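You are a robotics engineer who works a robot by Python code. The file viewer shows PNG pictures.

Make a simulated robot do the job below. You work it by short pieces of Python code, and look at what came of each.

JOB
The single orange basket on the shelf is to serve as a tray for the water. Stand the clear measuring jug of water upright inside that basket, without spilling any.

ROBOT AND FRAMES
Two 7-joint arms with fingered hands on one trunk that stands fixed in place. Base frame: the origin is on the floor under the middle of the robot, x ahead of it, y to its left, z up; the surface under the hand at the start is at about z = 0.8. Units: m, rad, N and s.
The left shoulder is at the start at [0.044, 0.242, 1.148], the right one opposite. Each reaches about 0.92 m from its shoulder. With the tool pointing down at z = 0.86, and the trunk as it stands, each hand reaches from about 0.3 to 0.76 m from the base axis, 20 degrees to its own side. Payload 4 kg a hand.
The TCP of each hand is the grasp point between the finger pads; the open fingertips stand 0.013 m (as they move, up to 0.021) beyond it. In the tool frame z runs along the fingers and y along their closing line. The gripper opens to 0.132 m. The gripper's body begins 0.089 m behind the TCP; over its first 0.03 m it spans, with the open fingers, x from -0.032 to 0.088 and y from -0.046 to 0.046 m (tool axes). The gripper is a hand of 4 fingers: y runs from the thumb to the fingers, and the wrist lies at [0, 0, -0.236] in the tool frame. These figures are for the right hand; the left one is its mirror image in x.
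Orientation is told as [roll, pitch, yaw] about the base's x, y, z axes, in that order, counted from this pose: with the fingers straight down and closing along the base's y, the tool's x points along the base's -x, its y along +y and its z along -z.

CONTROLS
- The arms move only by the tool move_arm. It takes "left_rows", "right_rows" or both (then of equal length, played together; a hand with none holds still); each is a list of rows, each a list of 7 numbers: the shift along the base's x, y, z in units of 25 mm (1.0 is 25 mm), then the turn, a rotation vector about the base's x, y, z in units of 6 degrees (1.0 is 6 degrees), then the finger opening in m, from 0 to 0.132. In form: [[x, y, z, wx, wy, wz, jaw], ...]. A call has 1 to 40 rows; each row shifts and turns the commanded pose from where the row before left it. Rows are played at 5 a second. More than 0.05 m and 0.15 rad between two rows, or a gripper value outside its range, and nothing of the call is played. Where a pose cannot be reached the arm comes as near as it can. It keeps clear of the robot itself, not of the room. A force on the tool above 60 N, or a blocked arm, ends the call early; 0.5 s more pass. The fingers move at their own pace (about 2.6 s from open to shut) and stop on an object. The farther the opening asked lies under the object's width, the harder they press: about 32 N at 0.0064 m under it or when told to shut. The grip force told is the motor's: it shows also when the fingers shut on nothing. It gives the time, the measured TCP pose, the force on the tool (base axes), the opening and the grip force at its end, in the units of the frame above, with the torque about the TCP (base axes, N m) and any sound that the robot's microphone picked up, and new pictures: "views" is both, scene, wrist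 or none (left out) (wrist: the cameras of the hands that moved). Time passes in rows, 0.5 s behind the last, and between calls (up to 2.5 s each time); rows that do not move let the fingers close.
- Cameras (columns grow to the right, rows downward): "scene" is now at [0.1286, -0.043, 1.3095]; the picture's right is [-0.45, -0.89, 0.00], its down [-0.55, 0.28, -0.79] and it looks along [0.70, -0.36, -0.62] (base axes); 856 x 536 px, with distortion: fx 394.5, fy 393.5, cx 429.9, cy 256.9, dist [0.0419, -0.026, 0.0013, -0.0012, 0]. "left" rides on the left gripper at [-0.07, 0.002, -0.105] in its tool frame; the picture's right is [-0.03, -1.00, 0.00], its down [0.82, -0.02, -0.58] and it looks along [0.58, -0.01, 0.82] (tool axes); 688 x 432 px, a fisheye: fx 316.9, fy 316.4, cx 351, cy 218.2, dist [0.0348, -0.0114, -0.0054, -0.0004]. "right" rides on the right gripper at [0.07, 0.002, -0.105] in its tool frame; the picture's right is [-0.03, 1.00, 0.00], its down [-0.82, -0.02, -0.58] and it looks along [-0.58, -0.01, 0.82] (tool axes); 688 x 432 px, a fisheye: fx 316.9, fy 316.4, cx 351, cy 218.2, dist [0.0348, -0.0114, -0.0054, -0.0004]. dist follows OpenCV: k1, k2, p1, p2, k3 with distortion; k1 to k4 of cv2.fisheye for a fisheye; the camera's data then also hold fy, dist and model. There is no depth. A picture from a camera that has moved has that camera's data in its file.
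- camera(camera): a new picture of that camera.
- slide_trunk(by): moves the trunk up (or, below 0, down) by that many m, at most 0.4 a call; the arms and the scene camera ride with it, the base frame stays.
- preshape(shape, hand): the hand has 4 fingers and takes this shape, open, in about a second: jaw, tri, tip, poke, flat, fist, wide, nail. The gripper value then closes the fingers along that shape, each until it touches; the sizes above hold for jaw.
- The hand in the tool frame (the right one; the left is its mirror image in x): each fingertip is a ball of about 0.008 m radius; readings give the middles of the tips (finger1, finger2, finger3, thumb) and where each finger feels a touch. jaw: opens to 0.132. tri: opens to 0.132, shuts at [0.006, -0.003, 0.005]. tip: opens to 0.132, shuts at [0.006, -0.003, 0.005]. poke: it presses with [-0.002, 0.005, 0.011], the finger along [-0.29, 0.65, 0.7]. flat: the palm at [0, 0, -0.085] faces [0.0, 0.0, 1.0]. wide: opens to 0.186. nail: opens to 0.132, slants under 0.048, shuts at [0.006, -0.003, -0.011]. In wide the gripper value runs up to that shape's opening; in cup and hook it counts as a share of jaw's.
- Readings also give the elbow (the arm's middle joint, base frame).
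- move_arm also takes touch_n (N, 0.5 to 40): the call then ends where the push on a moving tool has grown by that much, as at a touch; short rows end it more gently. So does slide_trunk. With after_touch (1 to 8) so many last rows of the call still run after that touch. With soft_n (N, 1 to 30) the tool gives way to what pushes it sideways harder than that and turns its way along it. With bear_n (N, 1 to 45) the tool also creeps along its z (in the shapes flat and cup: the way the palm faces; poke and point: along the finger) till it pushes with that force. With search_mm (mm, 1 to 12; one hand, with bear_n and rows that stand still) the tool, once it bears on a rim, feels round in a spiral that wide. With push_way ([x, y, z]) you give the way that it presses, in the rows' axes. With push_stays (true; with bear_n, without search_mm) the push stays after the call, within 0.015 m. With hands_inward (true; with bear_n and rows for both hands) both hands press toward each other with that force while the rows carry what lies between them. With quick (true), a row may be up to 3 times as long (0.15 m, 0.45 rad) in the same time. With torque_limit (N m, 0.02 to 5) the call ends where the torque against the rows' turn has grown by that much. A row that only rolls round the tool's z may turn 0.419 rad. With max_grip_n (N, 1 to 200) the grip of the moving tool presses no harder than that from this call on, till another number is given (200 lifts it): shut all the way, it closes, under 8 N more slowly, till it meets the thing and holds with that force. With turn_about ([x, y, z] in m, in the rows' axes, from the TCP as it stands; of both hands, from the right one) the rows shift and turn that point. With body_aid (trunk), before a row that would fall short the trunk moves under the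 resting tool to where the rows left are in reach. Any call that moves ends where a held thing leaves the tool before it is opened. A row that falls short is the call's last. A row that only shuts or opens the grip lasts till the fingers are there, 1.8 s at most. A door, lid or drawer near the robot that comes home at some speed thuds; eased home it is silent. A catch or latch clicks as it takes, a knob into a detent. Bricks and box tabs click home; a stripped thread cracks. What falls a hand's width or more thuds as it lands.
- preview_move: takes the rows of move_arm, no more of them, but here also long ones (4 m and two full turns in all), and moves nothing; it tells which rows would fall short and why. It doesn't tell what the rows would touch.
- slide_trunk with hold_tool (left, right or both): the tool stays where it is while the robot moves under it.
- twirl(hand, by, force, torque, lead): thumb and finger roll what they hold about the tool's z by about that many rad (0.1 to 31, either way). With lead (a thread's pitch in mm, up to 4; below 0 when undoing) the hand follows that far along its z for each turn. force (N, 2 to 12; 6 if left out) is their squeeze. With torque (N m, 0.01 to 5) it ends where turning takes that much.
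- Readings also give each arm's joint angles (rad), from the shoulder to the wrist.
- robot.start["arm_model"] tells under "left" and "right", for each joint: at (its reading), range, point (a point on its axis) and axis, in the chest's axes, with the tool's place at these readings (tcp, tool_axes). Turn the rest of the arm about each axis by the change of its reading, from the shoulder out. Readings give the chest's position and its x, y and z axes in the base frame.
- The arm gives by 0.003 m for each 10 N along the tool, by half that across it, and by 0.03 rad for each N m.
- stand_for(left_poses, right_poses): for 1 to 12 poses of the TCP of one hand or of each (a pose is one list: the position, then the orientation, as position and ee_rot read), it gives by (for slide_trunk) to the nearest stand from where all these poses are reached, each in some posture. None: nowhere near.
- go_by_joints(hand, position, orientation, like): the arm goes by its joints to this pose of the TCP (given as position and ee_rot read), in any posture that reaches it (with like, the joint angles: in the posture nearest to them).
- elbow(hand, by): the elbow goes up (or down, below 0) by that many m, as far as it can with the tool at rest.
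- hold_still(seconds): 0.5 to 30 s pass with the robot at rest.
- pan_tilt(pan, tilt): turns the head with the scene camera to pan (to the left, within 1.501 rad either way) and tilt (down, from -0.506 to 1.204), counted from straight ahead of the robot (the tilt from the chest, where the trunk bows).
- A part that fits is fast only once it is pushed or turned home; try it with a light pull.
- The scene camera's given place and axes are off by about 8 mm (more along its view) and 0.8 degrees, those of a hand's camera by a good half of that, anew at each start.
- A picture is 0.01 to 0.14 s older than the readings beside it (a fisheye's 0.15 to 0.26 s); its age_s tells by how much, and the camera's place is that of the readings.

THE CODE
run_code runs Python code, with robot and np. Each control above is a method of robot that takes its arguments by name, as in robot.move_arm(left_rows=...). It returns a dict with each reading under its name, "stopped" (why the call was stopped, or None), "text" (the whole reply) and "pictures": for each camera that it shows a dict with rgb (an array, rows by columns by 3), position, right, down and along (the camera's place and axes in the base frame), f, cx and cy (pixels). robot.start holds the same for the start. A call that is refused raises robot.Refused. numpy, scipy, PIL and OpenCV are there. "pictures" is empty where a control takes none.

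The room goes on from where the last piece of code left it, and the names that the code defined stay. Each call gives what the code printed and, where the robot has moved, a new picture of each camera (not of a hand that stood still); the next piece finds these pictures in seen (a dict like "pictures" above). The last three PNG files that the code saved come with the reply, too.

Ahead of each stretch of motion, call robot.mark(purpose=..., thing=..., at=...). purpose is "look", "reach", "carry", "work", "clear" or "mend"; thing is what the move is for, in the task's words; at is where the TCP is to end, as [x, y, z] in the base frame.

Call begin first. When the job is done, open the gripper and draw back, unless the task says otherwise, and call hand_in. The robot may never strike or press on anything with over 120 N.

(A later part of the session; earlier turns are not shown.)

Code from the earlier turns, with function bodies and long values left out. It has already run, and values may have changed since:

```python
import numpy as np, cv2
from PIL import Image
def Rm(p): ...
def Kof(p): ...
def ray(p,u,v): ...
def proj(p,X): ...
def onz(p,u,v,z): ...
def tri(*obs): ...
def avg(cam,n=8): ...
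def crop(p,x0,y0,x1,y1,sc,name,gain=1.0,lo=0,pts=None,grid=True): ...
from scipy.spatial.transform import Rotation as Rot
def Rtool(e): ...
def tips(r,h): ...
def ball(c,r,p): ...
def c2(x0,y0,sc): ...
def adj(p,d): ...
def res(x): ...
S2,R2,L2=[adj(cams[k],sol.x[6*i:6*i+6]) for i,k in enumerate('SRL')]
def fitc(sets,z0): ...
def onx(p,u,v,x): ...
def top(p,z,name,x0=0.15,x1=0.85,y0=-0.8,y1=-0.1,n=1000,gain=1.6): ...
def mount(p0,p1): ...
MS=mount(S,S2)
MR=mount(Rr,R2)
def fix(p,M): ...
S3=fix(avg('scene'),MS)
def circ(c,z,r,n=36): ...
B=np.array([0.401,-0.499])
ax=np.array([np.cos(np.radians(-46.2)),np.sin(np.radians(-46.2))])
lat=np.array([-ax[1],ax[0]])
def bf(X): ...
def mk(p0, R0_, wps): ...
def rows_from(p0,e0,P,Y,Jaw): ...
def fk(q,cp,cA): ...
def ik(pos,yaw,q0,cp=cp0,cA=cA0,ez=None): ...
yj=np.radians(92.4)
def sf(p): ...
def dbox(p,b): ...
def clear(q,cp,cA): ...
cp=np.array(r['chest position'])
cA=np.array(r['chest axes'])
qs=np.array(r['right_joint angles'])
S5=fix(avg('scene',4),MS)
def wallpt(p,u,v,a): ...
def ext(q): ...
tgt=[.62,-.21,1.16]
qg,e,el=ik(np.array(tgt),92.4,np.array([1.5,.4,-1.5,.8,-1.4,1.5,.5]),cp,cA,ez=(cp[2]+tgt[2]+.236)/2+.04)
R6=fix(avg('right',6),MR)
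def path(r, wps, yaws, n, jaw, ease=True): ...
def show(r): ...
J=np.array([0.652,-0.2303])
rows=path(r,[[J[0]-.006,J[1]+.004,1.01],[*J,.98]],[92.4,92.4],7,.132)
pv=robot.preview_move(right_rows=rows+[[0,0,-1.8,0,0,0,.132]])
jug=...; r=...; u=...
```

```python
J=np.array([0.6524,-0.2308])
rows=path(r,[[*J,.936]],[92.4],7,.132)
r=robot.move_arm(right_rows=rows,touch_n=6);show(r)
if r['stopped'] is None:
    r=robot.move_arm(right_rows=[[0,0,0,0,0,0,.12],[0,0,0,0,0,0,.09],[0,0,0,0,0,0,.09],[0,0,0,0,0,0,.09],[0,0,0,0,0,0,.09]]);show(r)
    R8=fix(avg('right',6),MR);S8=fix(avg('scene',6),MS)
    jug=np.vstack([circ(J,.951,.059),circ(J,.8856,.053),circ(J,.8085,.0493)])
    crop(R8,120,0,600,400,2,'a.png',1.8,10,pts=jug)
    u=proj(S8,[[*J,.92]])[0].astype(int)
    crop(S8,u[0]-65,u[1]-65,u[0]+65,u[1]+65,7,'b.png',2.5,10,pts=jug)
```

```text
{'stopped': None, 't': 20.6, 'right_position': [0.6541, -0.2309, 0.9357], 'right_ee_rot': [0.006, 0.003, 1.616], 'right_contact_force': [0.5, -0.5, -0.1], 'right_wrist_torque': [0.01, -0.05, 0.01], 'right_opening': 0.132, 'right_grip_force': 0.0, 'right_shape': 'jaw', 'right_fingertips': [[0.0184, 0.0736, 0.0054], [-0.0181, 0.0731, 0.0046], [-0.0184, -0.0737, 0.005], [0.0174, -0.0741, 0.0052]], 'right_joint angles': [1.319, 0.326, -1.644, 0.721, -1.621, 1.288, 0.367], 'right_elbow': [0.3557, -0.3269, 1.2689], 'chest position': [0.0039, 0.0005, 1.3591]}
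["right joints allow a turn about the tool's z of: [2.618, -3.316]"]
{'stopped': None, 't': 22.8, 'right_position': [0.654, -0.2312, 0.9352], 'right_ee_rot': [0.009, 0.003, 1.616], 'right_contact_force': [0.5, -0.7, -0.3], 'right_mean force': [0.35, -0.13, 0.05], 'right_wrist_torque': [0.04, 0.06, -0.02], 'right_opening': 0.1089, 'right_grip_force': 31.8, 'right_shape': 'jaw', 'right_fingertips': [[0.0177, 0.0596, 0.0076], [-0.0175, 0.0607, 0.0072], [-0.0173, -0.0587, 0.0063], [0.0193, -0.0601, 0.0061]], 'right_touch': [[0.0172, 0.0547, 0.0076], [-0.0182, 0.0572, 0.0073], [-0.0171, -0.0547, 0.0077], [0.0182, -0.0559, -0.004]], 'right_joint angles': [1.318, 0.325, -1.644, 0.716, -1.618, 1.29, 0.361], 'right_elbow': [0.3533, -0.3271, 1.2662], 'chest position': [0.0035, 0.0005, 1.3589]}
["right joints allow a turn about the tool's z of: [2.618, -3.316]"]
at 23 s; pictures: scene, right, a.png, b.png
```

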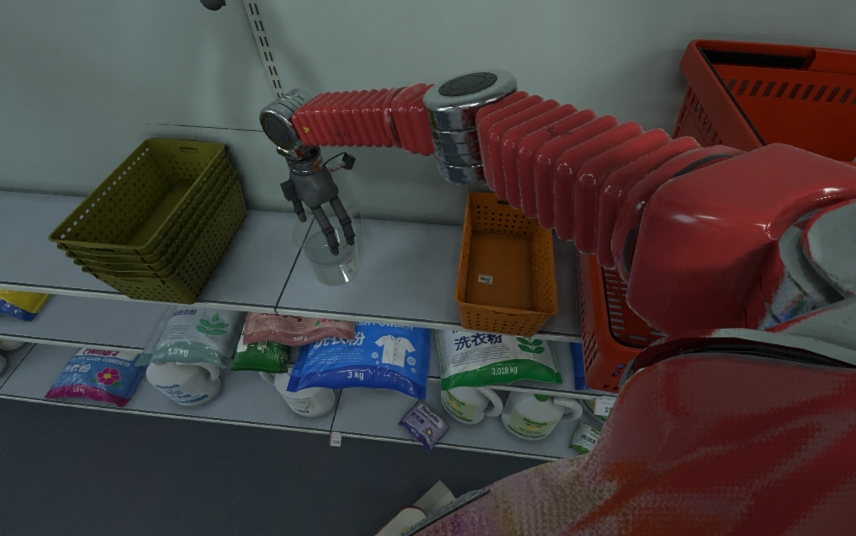

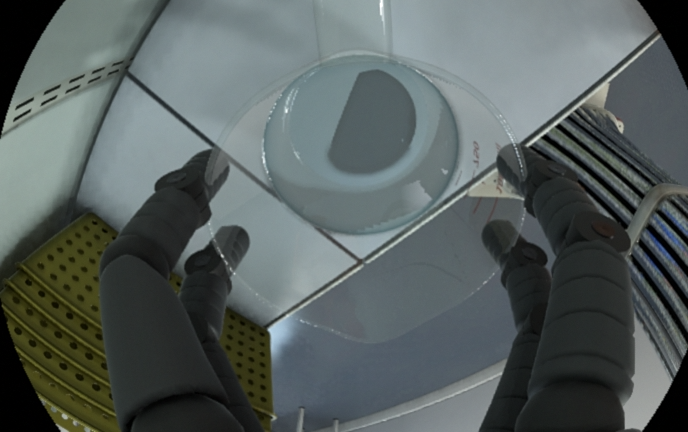

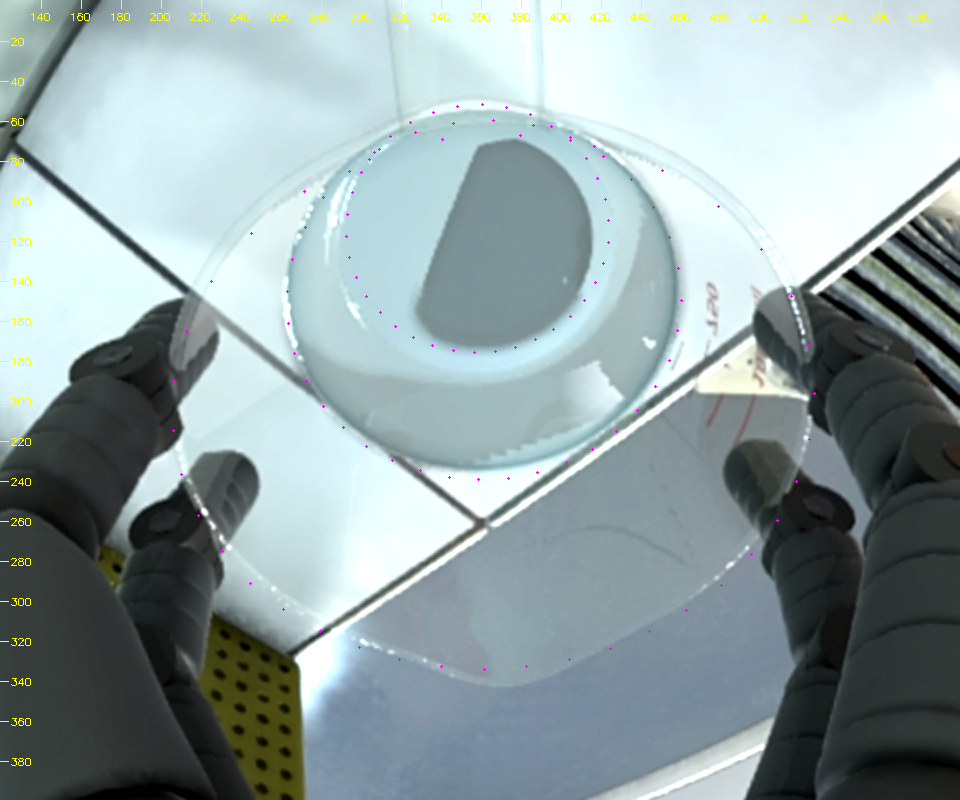

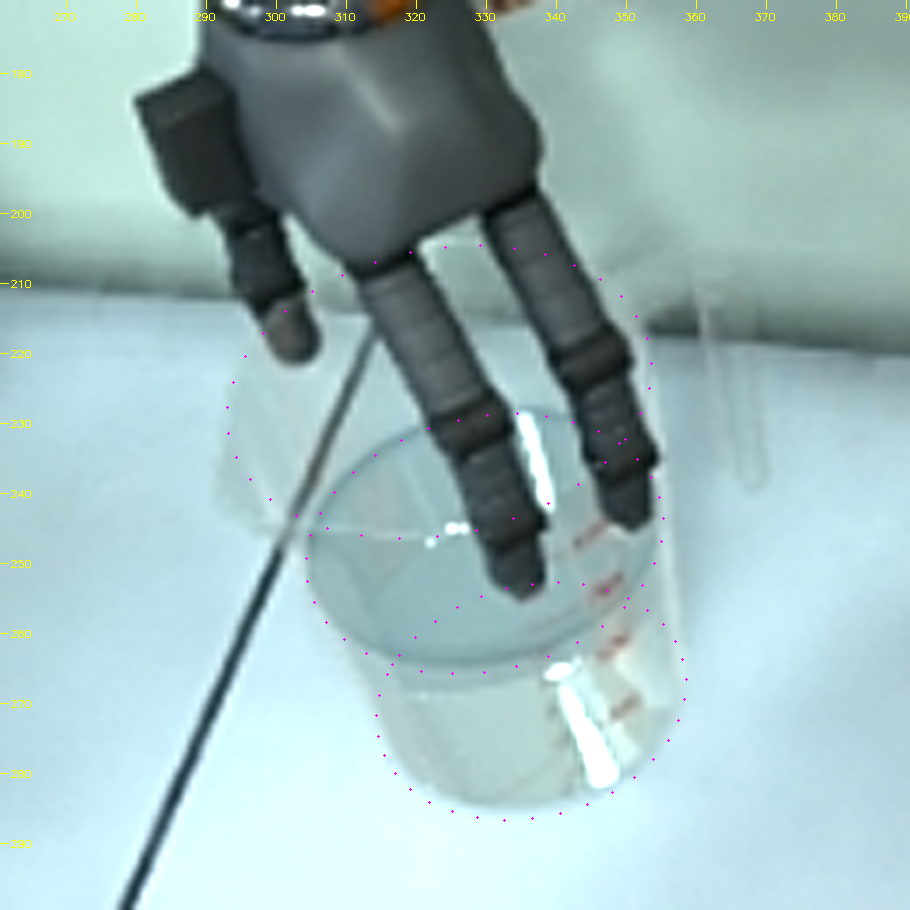

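```python
robot.mark(purpose='carry',thing='clear measuring jug of water into the orange basket',at=[float(B[0]-.02*ax[0]),float(B[1]-.02*ax[1]),0.938])
G=r
rows=path(r,[[r['right_position'][0],r['right_position'][1],.962]],[92.4],7,.09)
r=robot.move_arm(right_rows=rows);show(r)
R9=fix(avg('right',6),MR);S9=fix(avg('scene',6),MS)
def toT(r,X): return (X-np.array(r['right_position']))@Rtool(r['right_ee_rot'])
def fromT(r,X): return X@Rtool(r['right_ee_rot']).T+np.array(r['right_position'])
jugT=toT(G,jug)
crop(R9,120,0,600,400,2,'a.png',1.8,10,pts=fromT(r,jugT))
u=proj(S9,[[*J,.93]])[0].astype(int)
crop(S9,u[0]-65,u[1]-65,u[0]+65,u[1]+65,7,'b.png',2.5,10,pts=fromT(r,jugT))
```

```text
{'stopped': None, 't': 24.6, 'right_position': [0.6539, -0.2309, 0.9616], 'right_ee_rot': [-0.003, -0.004, 1.617], 'right_contact_force': [-0.5, 0.4, -8.0], 'right_wrist_torque': [-0.01, 0.03, 0.01], 'right_opening': 0.108, 'right_grip_force': 32.2, 'right_shape': 'jaw', 'right_fingertips': [[0.0177, 0.0596, 0.0076], [-0.0175, 0.0607, 0.0072], [-0.0173, -0.0587, 0.0063], [0.0202, -0.0591, 0.0057]], 'right_touch': [[0.0177, 0.0568, 0.0076], [-0.0179, 0.0559, 0.0054], [-0.018, -0.0548, 0.0062], [0.0186, -0.055, -0.0014]], 'right_joint angles': [1.358, 0.374, -1.637, 0.815, -1.618, 1.316, 0.408], 'right_elbow': [0.3545, -0.3434, 1.2847], 'chest position': [0.004, 0.0004, 1.3589]}
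["right joints allow a turn about the tool's z of: [2.618, -3.316]"]
at 25 s; pictures: scene, right, a.png, b.png
```

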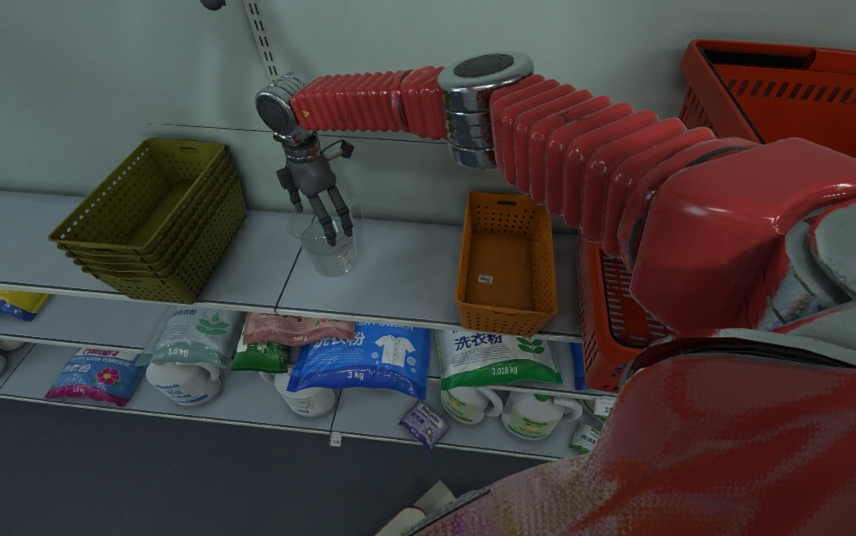

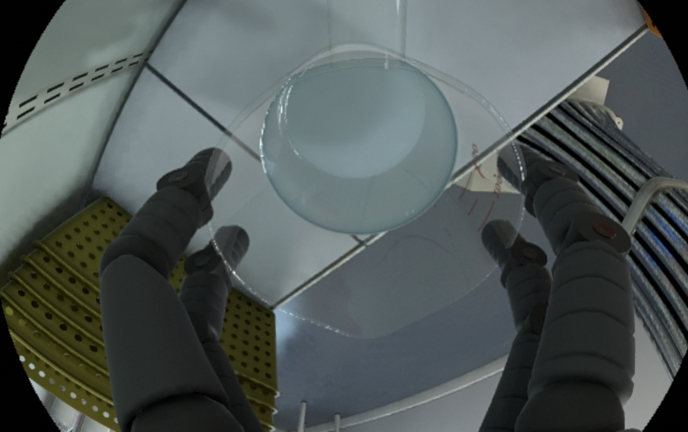

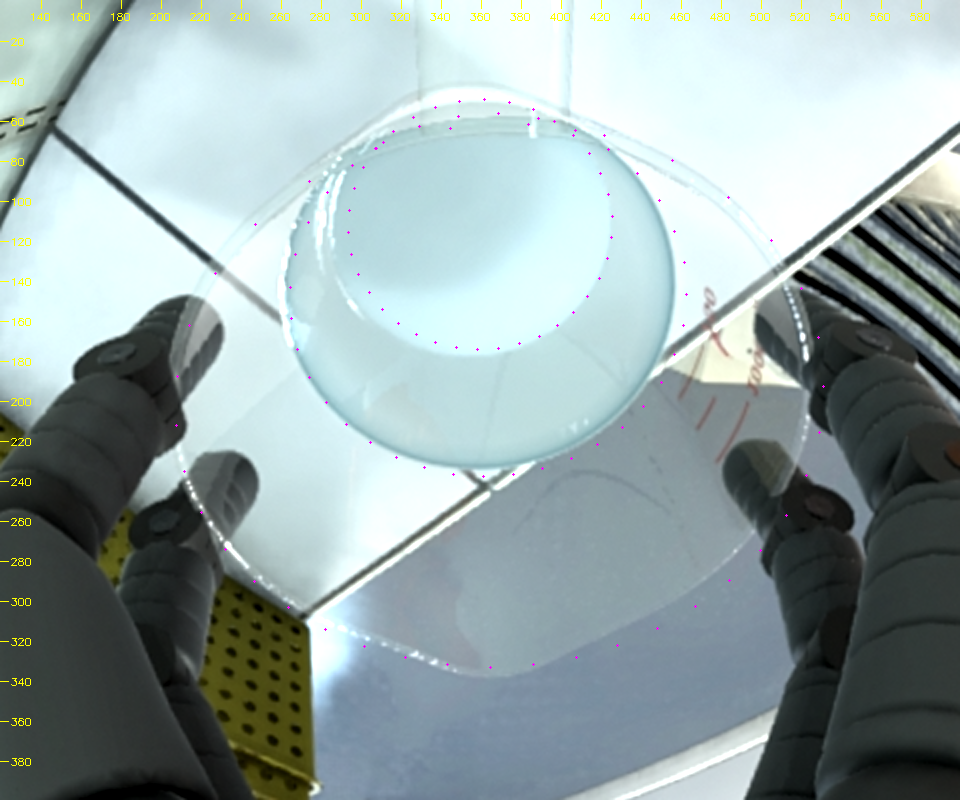

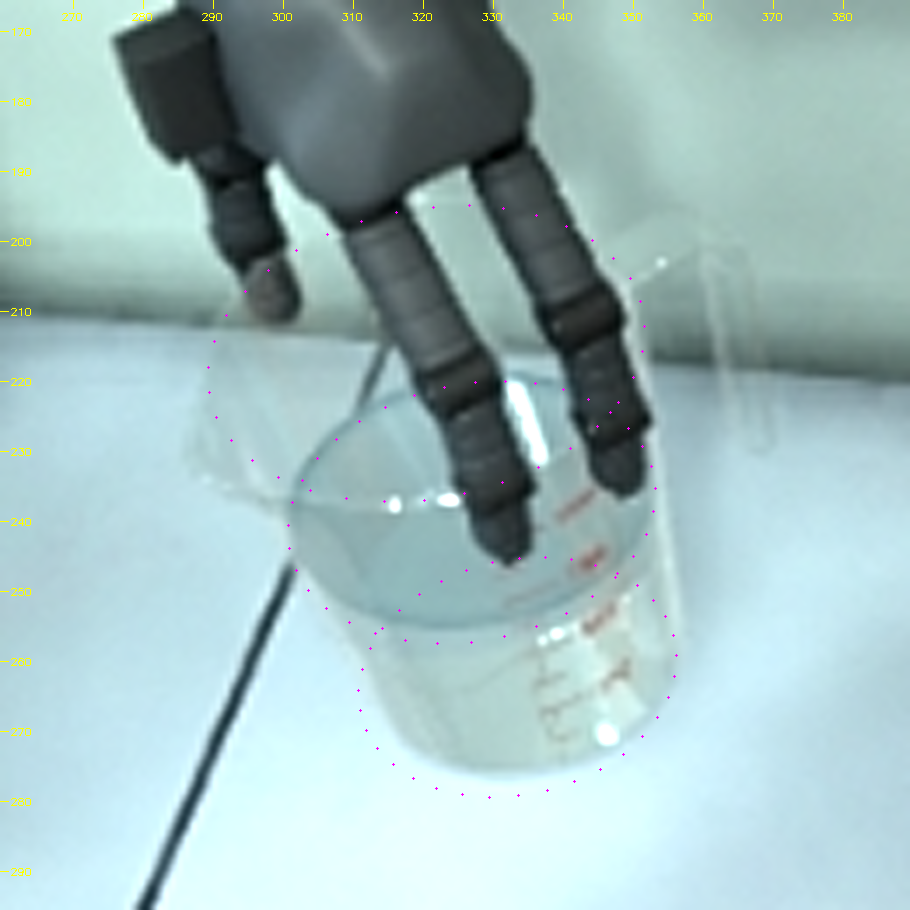

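```python
r=robot.slide_trunk(by=0.125);show(r)
R10=fix(avg('right',6),MR);S10=fix(avg('scene',6),MS)
crop(R10,120,0,600,400,2,'a.png',1.8,10,pts=fromT(r,jugT))
u=proj(S10,[[*J,1.05]])[0].astype(int)
crop(S10,u[0]-65,u[1]-65,u[0]+65,u[1]+65,7,'b.png',2.5,10,pts=fromT(r,jugT))
```

```text
{'stopped': None, 't': 26.6, 'right_position': [0.6541, -0.2303, 1.0855], 'right_ee_rot': [-0.003, -0.004, 1.617], 'right_contact_force': [0.3, -1.4, -7.5], 'right_wrist_torque': [0.04, 0.01, 0.02], 'right_opening': 0.1079, 'right_grip_force': 31.8, 'right_shape': 'jaw', 'right_fingertips': [[0.0177, 0.0596, 0.0076], [-0.0175, 0.0607, 0.0072], [-0.0179, -0.0595, 0.0065], [0.0194, -0.0585, 0.0064]], 'right_touch': [[0.0182, 0.0562, 0.0071], [-0.0185, 0.0553, 0.0048], [-0.0184, -0.0551, 0.007], [0.0183, -0.055, -0.0024]], 'right_joint angles': [1.321, 0.368, -1.566, 0.803, -1.679, 1.342, 0.4], 'right_elbow': [0.3529, -0.3409, 1.3992], 'chest position': [0.0032, -0.0007, 1.4831]}
[]
at 27 s; pictures: scene, right, left, a.png, b.png
```

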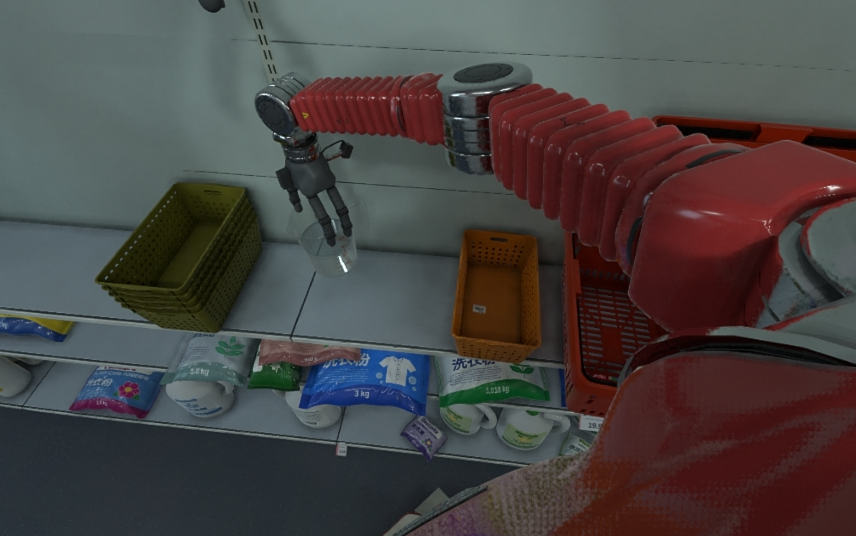

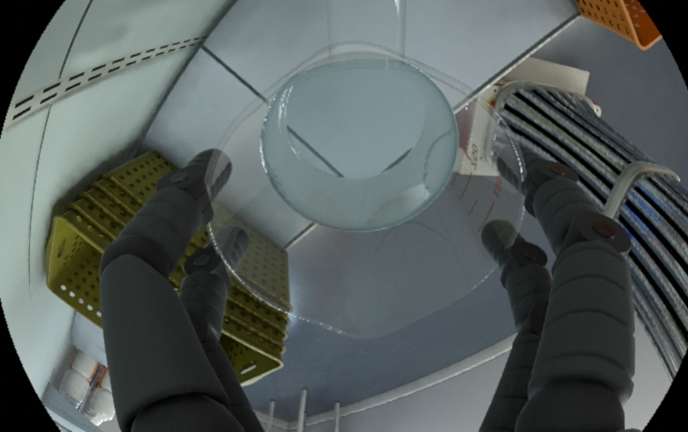

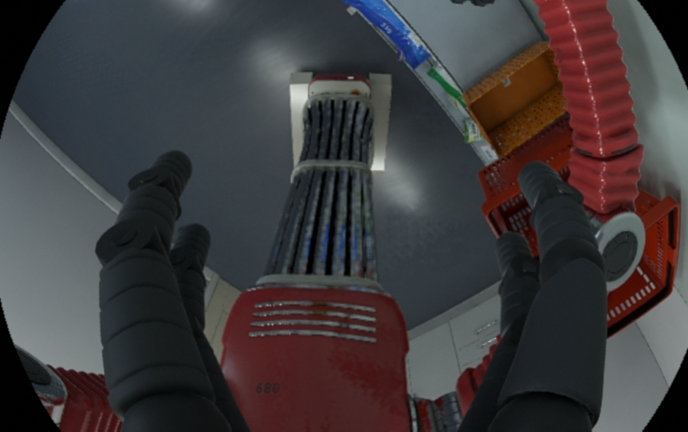

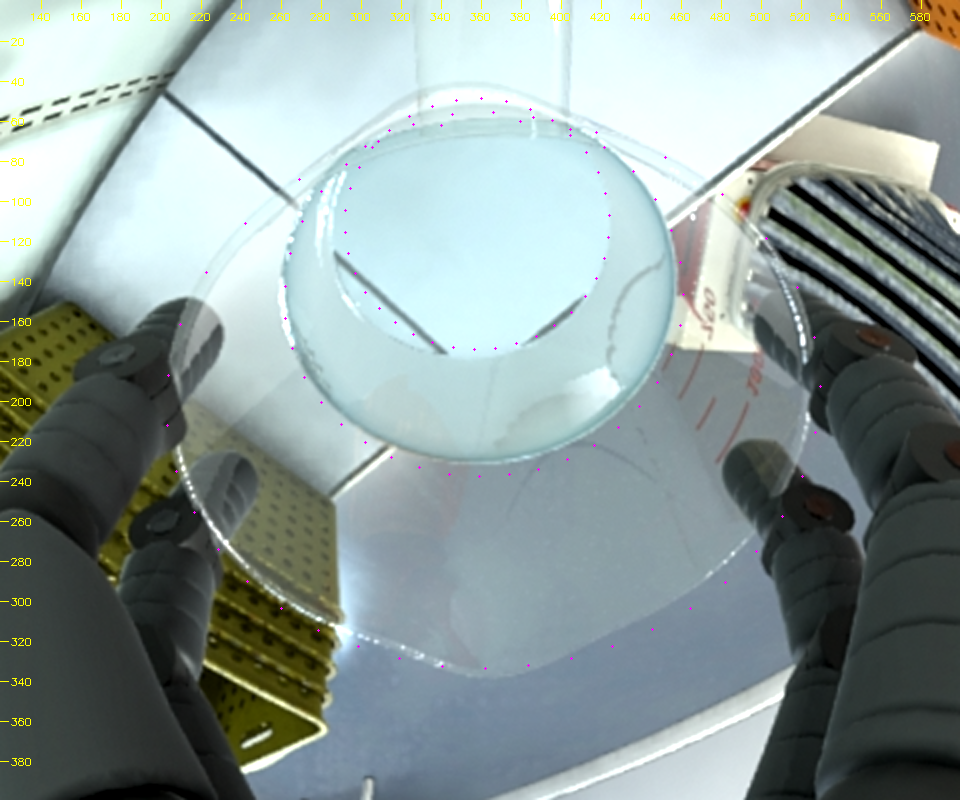

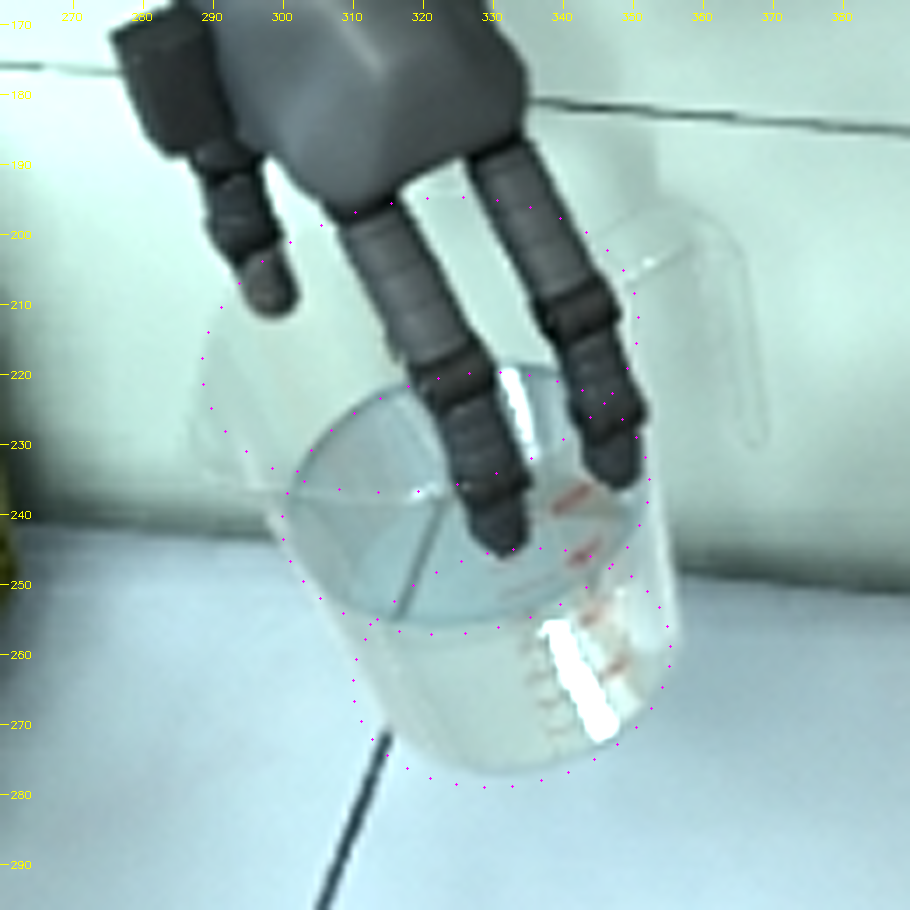

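```python
T=B-.02*ax
rows=path(r,[[*T,1.085]],[135],22,.09)
print(robot.preview_move(right_rows=rows+[[0,0,-1.5,0,0,0,.09]]*4)['text'])
cp=np.array(r['chest position']);cA=np.array(r['chest axes']);q=np.array(r['right_joint angles'])
p0=np.array(r['right_position'])
seq=[(p0+(np.array([*T,1.085])-p0)*u,92.6+(135-92.6)*u) for u in np.linspace(0,1,31)]+[(np.array([*T,z]),135) for z in np.linspace(1.085,.938,11)]
def step(q,pos,yaw):
    Rg=Rtool([0,0,np.radians(yaw)])
    for _ in range(4):
        def e(q):
            t,Rt,_p=fk(q,cp,cA);return np.r_[t-pos,Rot.from_matrix(Rt@Rg.T).as_rotvec()]
        e0=e(q);Jm=np.array([(e(q+1e-5*np.eye(7)[i])-e0)/1e-5 for i in range(7)]).T
        q=q-np.linalg.pinv(Jm)@e0
    return q
for i,(pos,yw) in enumerate(seq):
    q=step(q,pos,yw)
    if i%5==0 or i==len(seq)-1: print(pos.round(3),q.round(2),bf(fk(q,cp,cA)[2][3]).round(3),round(clear(q,cp,cA),3),round(ext(q),3))
```

```text
every row is in reach
right fingertips at the last pose, as now bent (base frame): [[0.357, -0.54, 0.931], [0.331, -0.515, 0.93], [0.417, -0.43, 0.931], [0.442, -0.457, 0.932]]
[ 0.654 -0.23   1.086] [ 1.32  0.35 -1.57  0.78 -1.68  1.34  0.39] [-0.15   0.078  1.399] 0.3 0.068
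[ 0.61  -0.273  1.085] [ 1.31  0.58 -1.59  1.11 -1.7   1.33  0.38] [-0.117  0.005  1.403] 0.257 0.073
[ 0.565 -0.315  1.085] [ 1.3   0.77 -1.6   1.34 -1.72  1.31  0.3 ] [-0.102 -0.059  1.409] 0.216 0.078
[ 0.521 -0.357  1.085] [ 1.29  0.94 -1.61  1.52 -1.73  1.29  0.19] [-0.099 -0.119  1.417] 0.182 0.081
[ 0.476 -0.4    1.085] [ 1.27  1.1  -1.63  1.65 -1.74  1.26  0.04] [-0.106 -0.175  1.427] 0.167 0.084
[ 0.432 -0.442  1.085] [ 1.25  1.26 -1.64  1.75 -1.74  1.22 -0.13] [-0.12  -0.228  1.439] 0.154 0.085
[ 0.387 -0.485  1.085] [ 1.23  1.41 -1.66  1.82 -1.74  1.17 -0.34] [-0.142 -0.275  1.452] 0.14 0.085
[ 0.387 -0.485  1.026] [ 1.15  1.33 -1.71  1.72 -1.78  1.04 -0.33] [-0.134 -0.256  1.433] 0.114 0.085
[ 0.387 -0.485  0.953] [ 1.04  1.21 -1.76  1.56 -1.79  0.88 -0.34] [-0.127 -0.225  1.402] 0.087 0.085
[ 0.387 -0.485  0.938] [ 1.02  1.19 -1.77  1.52 -1.79  0.85 -0.35] [-0.126 -0.219  1.394] 0.083 0.085
at 27 s; pictures: scene
```

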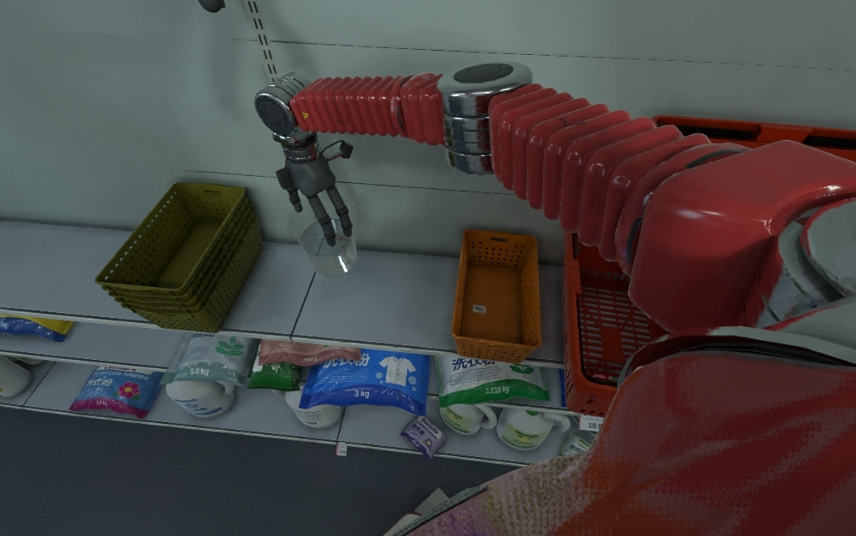

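```python
r=robot.move_arm(right_rows=rows);show(r)
cp=np.array(r['chest position']);cA=np.array(r['chest axes']);q=np.array(r['right_joint angles'])
print('clear',clear(q,cp,cA),bf(np.array(r['right_elbow'])))
R11=fix(avg('right',6),MR);S11=fix(avg('scene',6),MS)
def rect(a,l,z,n=10): return np.array([[*(B+x*ax+y*lat),z] for x,y in [(s_*a,t) for s_ in(-1,1) for t in np.linspace(-l,l,n)]+[(t,s_*l) for s_ in(-1,1) for t in np.linspace(-a,a,2*n)]])
bas=np.vstack([rect(.151,.087,.921),rect(.137,.0695,.8075)])
crop(R11,120,0,600,400,2,'a.png',1.8,10,pts=np.vstack([bas,circ(T,.8075,.05)]))
u=proj(S11,[[*T,.95]])[0].astype(int)
crop(S11,u[0]-100,u[1]-100,u[0]+100,u[1]+100,5,'b.png',2.5,10,pts=np.vstack([bas,fromT(r,jugT)]))
for z in np.linspace(1.085,.938,11): q=step(q,np.array([*T,z]),135)
print(q.round(2),bf(fk(q,cp,cA)[2][3]).round(3),round(clear(q,cp,cA),3))
```

```text
{'stopped': None, 't': 32.3, 'right_position': [0.3877, -0.4829, 1.0883], 'right_ee_rot': [-0.002, 0.001, 2.351], 'right_contact_force': [0.2, 0.9, -7.1], 'right_wrist_torque': [0.02, -0.01, 0.03], 'right_opening': 0.1079, 'right_grip_force': 31.9, 'right_shape': 'jaw', 'right_fingertips': [[0.0177, 0.0596, 0.0076], [-0.0175, 0.0607, 0.0072], [-0.0179, -0.0595, 0.0065], [0.0194, -0.0585, 0.0064]], 'right_touch': [[0.0181, 0.0561, 0.0066], [-0.0186, 0.0568, 0.0057], [-0.0179, -0.0548, 0.0066], [0.0172, -0.0553, -0.0024]], 'right_joint angles': [1.199, 1.412, -1.613, 1.826, -1.742, 1.187, -0.332], 'right_elbow': [0.1015, -0.588, 1.4521], 'chest position': [0.0017, -0.0006, 1.4829]}
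["right joints allow a turn about the tool's z of: [3.316, -2.618]"]
clear 0.14071339496951987 [-0.1431 -0.2778  1.4521]
[ 0.98  1.19 -1.73  1.51 -1.8   0.87 -0.36] [-0.129 -0.221  1.391] 0.08
at 32 s; pictures: scene, right, a.png, b.png
```

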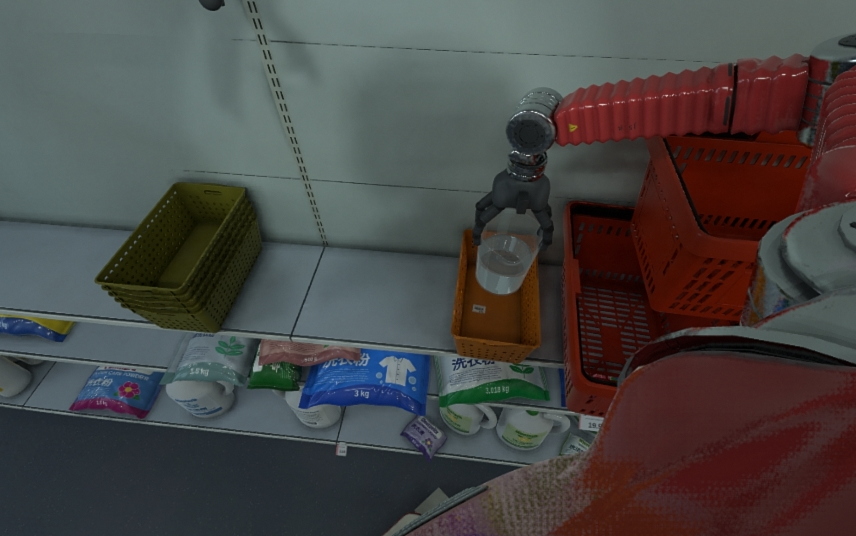

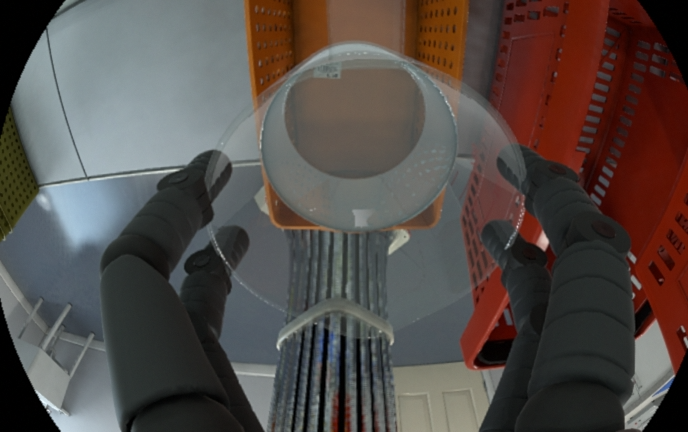

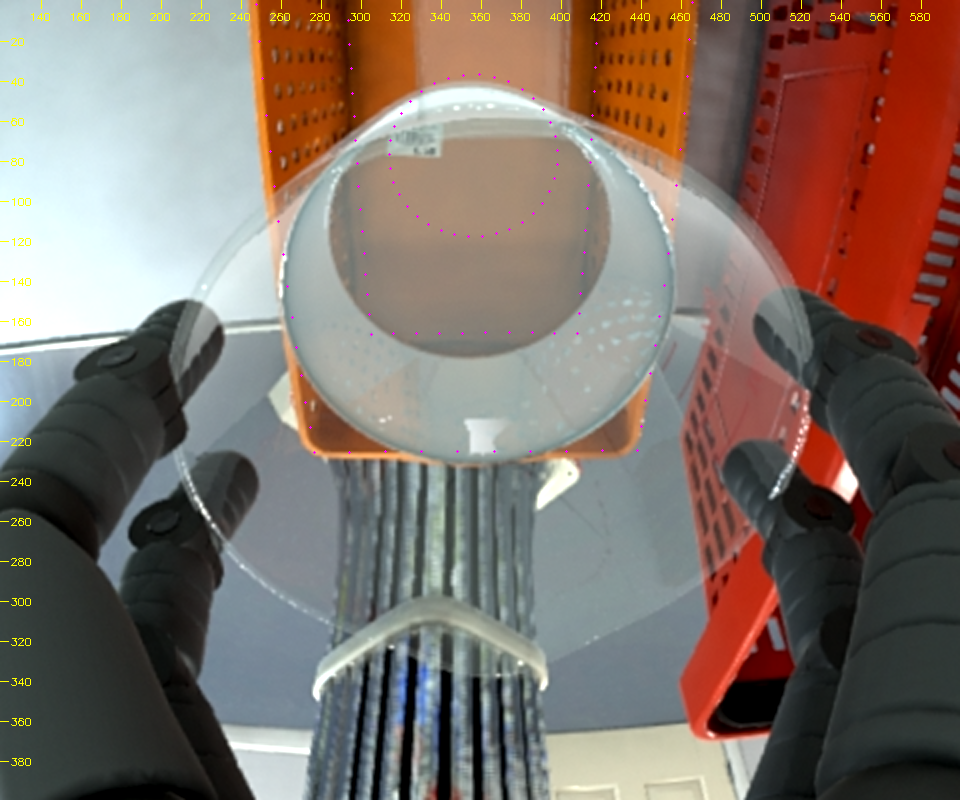

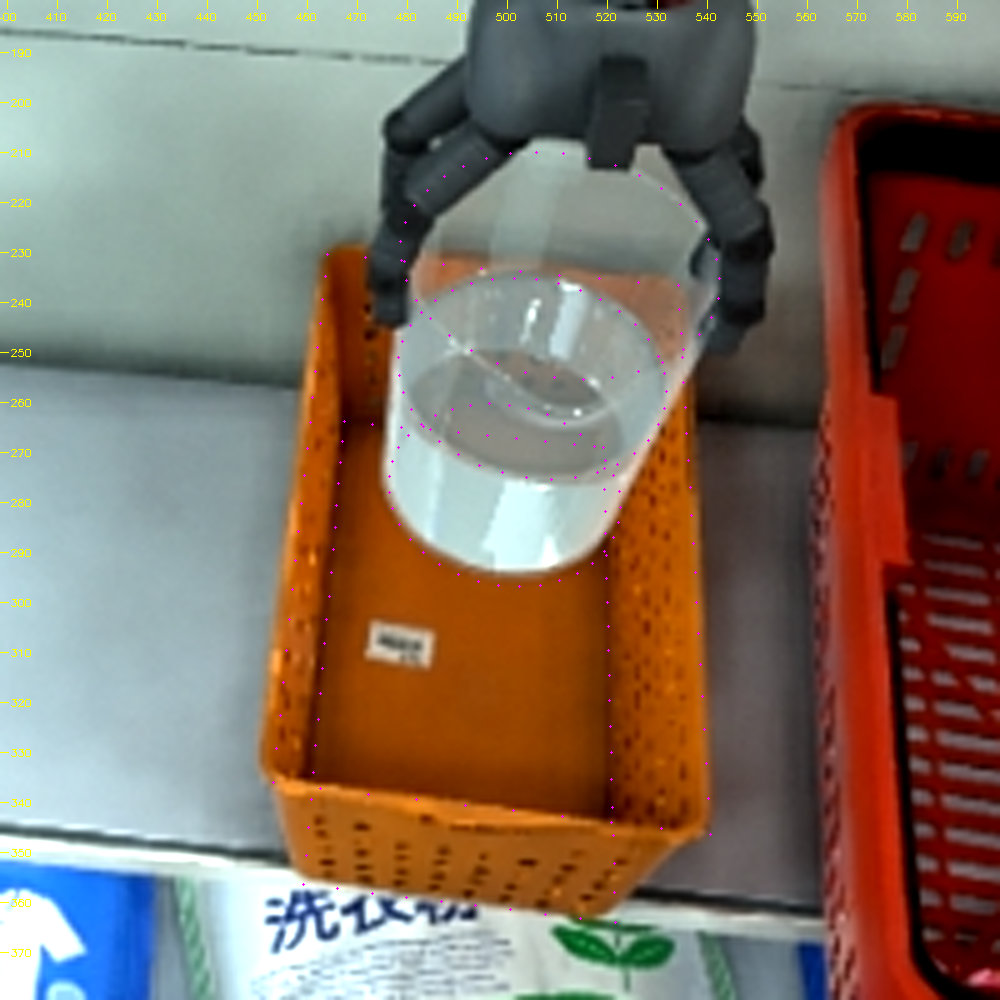

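```python
T2=T+.001*lat
rows=path(r,[[*T2,.958]],[135],12,.09)
r=robot.move_arm(right_rows=rows);show(r)
cp=np.array(r['chest position']);cA=np.array(r['chest axes']);q=np.array(r['right_joint angles'])
print('clear',clear(q,cp,cA),bf(np.array(r['right_elbow'])))
R12=fix(avg('right',4),MR);S12=fix(avg('scene',4),MS)
u=proj(S12,[[*T,.9]])[0].astype(int)
crop(S12,u[0]-100,u[1]-100,u[0]+100,u[1]+100,5,'b.png',2.5,10,pts=np.vstack([bas,fromT(r,jugT)]))
```

```text
{'stopped': None, 't': 35.2, 'right_position': [0.387, -0.4855, 0.9579], 'right_ee_rot': [0.0, -0.001, 2.36], 'right_contact_force': [-0.2, -0.2, -7.7], 'right_wrist_torque': [0.02, 0.03, 0.0], 'right_opening': 0.1079, 'right_grip_force': 31.8, 'right_shape': 'jaw', 'right_fingertips': [[0.0177, 0.0596, 0.0076], [-0.0175, 0.0607, 0.0072], [-0.0179, -0.0595, 0.0065], [0.0194, -0.0585, 0.0064]], 'right_touch': [[0.0184, 0.0555, 0.0068], [-0.0176, 0.0571, 0.0048], [-0.018, -0.0552, 0.0071], [0.018, -0.0558, -0.0019]], 'right_joint angles': [1.045, 1.227, -1.754, 1.573, -1.789, 0.901, -0.351], 'right_elbow': [0.1446, -0.5657, 1.4058], 'chest position': [0.0023, -0.0003, 1.4809]}
["right joints allow a turn about the tool's z of: [3.316, -2.618]"]
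clear 0.08671454199055331 [-0.1293 -0.2312  1.4058]
at 35 s; pictures: scene, right, b.png
```

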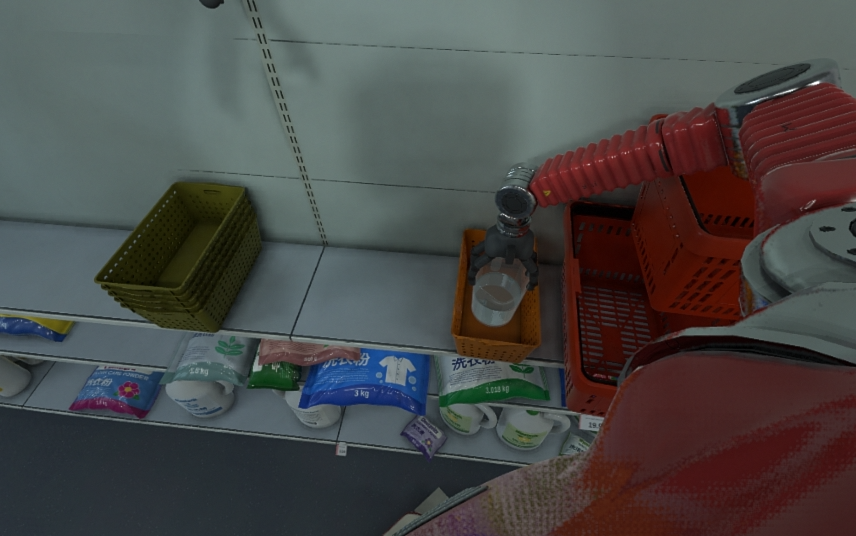

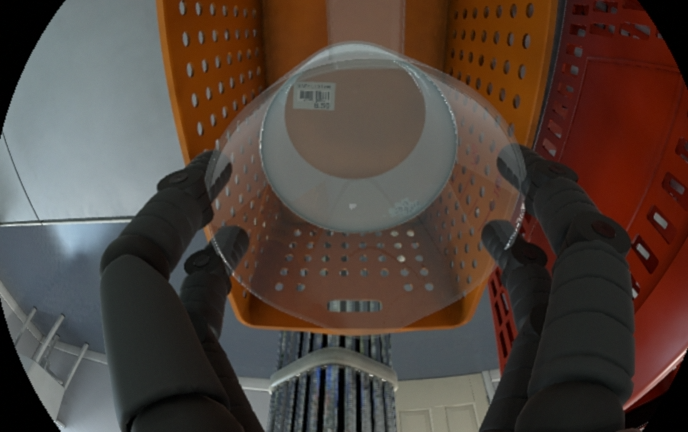

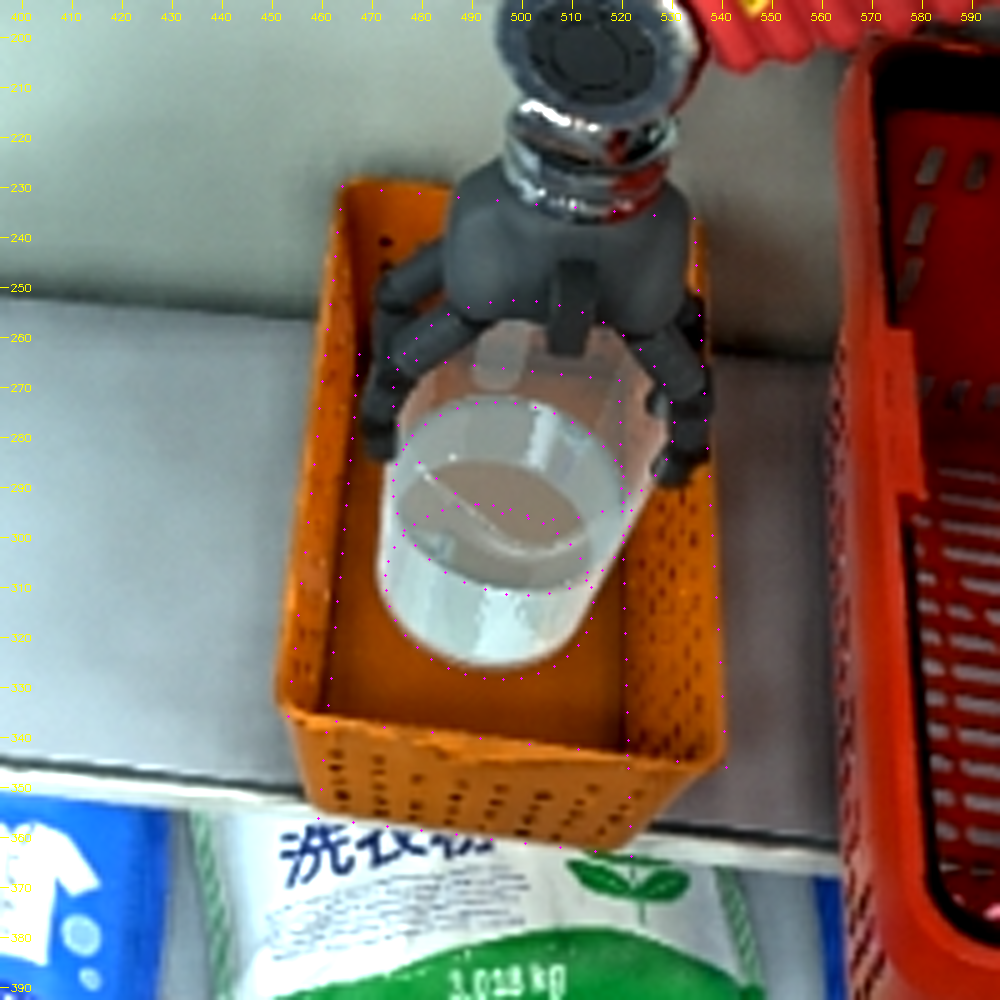

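```python
rows=[[0,0,-.16,0,0,0,.09]]*3+[[0,0,-.07,0,0,0,.09]]*9
r=robot.move_arm(right_rows=rows,touch_n=5);show(r)
```

```text
{'stopped': "stopped in row 9 (right hand): the force on the tool changed by as much as was asked; the commanded pose now lies on the row's line, as far along as the tool got", 't': 37.4, 'right_position': [0.3856, -0.4852, 0.9389], 'right_ee_rot': [0.001, -0.003, 2.36], 'right_contact_force': [-0.3, -0.6, -5.2], 'right_wrist_torque': [0.05, 0.1, 0.0], 'right_opening': 0.1079, 'right_grip_force': 31.9, 'right_shape': 'jaw', 'right_fingertips': [[0.0177, 0.0596, 0.0076], [-0.0175, 0.0607, 0.0072], [-0.0179, -0.0595, 0.0065], [0.0194, -0.0585, 0.0064]], 'right_touch': [[0.0189, 0.0559, 0.0075], [-0.0178, 0.0569, 0.0048], [-0.0171, -0.0552, 0.0065], [0.018, -0.0552, -0.0026]], 'right_joint angles': [1.014, 1.196, -1.756, 1.525, -1.785, 0.869, -0.36], 'right_elbow': [0.1504, -0.5613, 1.3951], 'chest position': [0.0021, -0.0002, 1.4808]}
["right joints allow a turn about the tool's z of: [3.316, -2.618]", "stopped in row 9 (right hand): the force on the tool changed by as much as was asked; the commanded pose now lies on the row's line, as far along as the tool got"]
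at 37 s; pictures: scene, right
```

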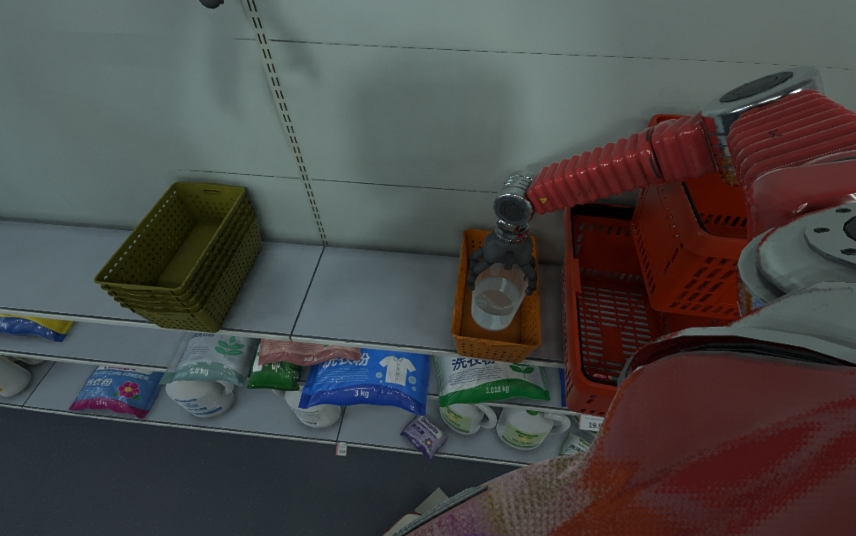

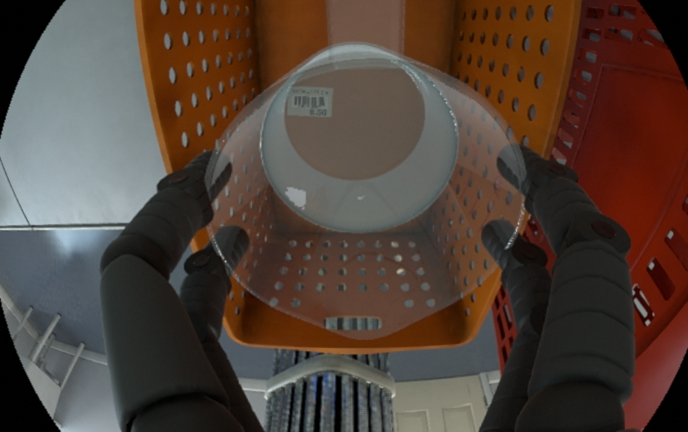

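```python
r=robot.move_arm(right_rows=[[0,0,-.032,0,0,0,.09]]*2);show(r)
```

```text
{'stopped': None, 't': 38.3, 'right_position': [0.386, -0.4849, 0.9385], 'right_ee_rot': [0.005, -0.002, 2.361], 'right_contact_force': [0.4, -0.4, -0.2], 'right_wrist_torque': [-0.06, 0.18, 0.03], 'right_opening': 0.1079, 'right_grip_force': 32.1, 'right_shape': 'jaw', 'right_fingertips': [[0.0177, 0.0596, 0.0076], [-0.0175, 0.0607, 0.0072], [-0.0179, -0.0595, 0.0065], [0.0194, -0.0585, 0.0064]], 'right_touch': [[0.0188, 0.0554, 0.0073], [-0.0181, 0.0578, 0.0051], [-0.0185, -0.0549, 0.0075], [0.0183, -0.0555, -0.0029]], 'right_joint angles': [1.014, 1.192, -1.756, 1.522, -1.787, 0.871, -0.358], 'right_elbow': [0.1512, -0.5606, 1.3963], 'chest position': [0.002, -0.0, 1.4809]}
["right joints allow a turn about the tool's z of: [3.316, -2.618]"]
at 38 s; pictures: scene
```

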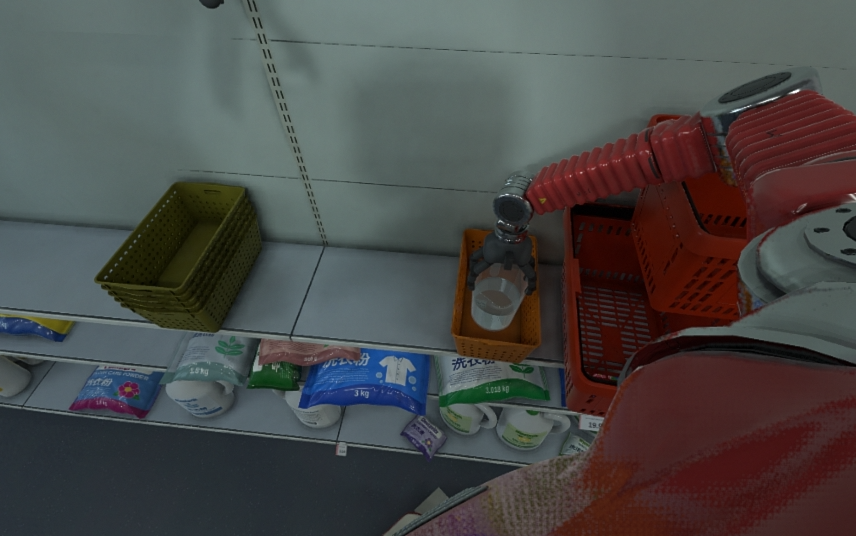

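```python
robot.mark(purpose='clear',thing='clear measuring jug of water',at=[0.386,-0.485,1.12])
r=robot.move_arm(right_rows=[[0,0,0,0,0,0,.112],[0,0,0,0,0,0,.132]]);show(r)
if r['right_opening']>.128 and 'right_touch' not in r:
    p=r['right_position']
    r=robot.move_arm(right_rows=path(r,[[p[0],p[1],1.12]],[135],11,.132));show(r)
R13=fix(avg('right',6),MR);S13=fix(avg('scene',6),MS)
Jn=np.array([.386,-.485])
jn=np.vstack([circ(Jn,.954,.059),circ(Jn,.8886,.053),circ(Jn,.8115,.0493)])
u=proj(S13,[[*T,.9]])[0].astype(int)
crop(S13,u[0]-80,u[1]-80,u[0]+80,u[1]+80,6,'a.png',2.5,10,pts=np.vstack([bas,jn]))
crop(R13,220,0,500,250,4,'b.png',1.8,10,pts=np.vstack([bas,jn]))
a=S5['rgb'];Image.fromarray(np.clip(np.vstack([S10['rgb'][90:430],S13['rgb'][90:430]])*1.8,0,255).astype(np.uint8)).save('c.png')
```

```text
{'stopped': None, 't': 40.9, 'right_position': [0.3868, -0.4833, 0.9402], 'right_ee_rot': [0.007, -0.009, 2.361], 'right_contact_force': [0.4, -0.4, 0.1], 'right_mean force': [0.27, -0.13, -1.13], 'right_wrist_torque': [-0.02, 0.0, -0.04], 'right_opening': 0.1321, 'right_grip_force': 0.2, 'right_shape': 'jaw', 'right_fingertips': [[0.018, 0.0739, 0.0046], [-0.0174, 0.0745, 0.0058], [-0.0179, -0.0733, 0.0067], [0.018, -0.0738, 0.0046]], 'right_joint angles': [1.014, 1.189, -1.754, 1.522, -1.784, 0.878, -0.36], 'right_elbow': [0.1547, -0.5595, 1.3935], 'chest position': [0.0002, 0.0001, 1.4815]}
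["right joints allow a turn about the tool's z of: [3.316, -2.618]"]
{'stopped': None, 't': 44.1, 'right_position': [0.3859, -0.4858, 1.1158], 'right_ee_rot': [-0.012, 0.012, 2.35], 'right_contact_force': [0.3, 0.1, -0.1], 'right_wrist_torque': [-0.01, -0.02, 0.0], 'right_opening': 0.1322, 'right_grip_force': 0.1, 'right_shape': 'jaw', 'right_fingertips': [[0.0186, 0.0745, 0.0058], [-0.0174, 0.0745, 0.0058], [-0.0179, -0.0733, 0.0067], [0.018, -0.0738, 0.0046]], 'right_joint angles': [1.225, 1.45, -1.564, 1.868, -1.721, 1.246, -0.337], 'right_elbow': [0.0902, -0.5897, 1.4563], 'chest position': [0.0002, 0.0002, 1.4815]}
["right joints allow a turn about the tool's z of: [3.316, -2.618]"]
at 44 s; pictures: scene, right, a.png, b.png, c.png
```

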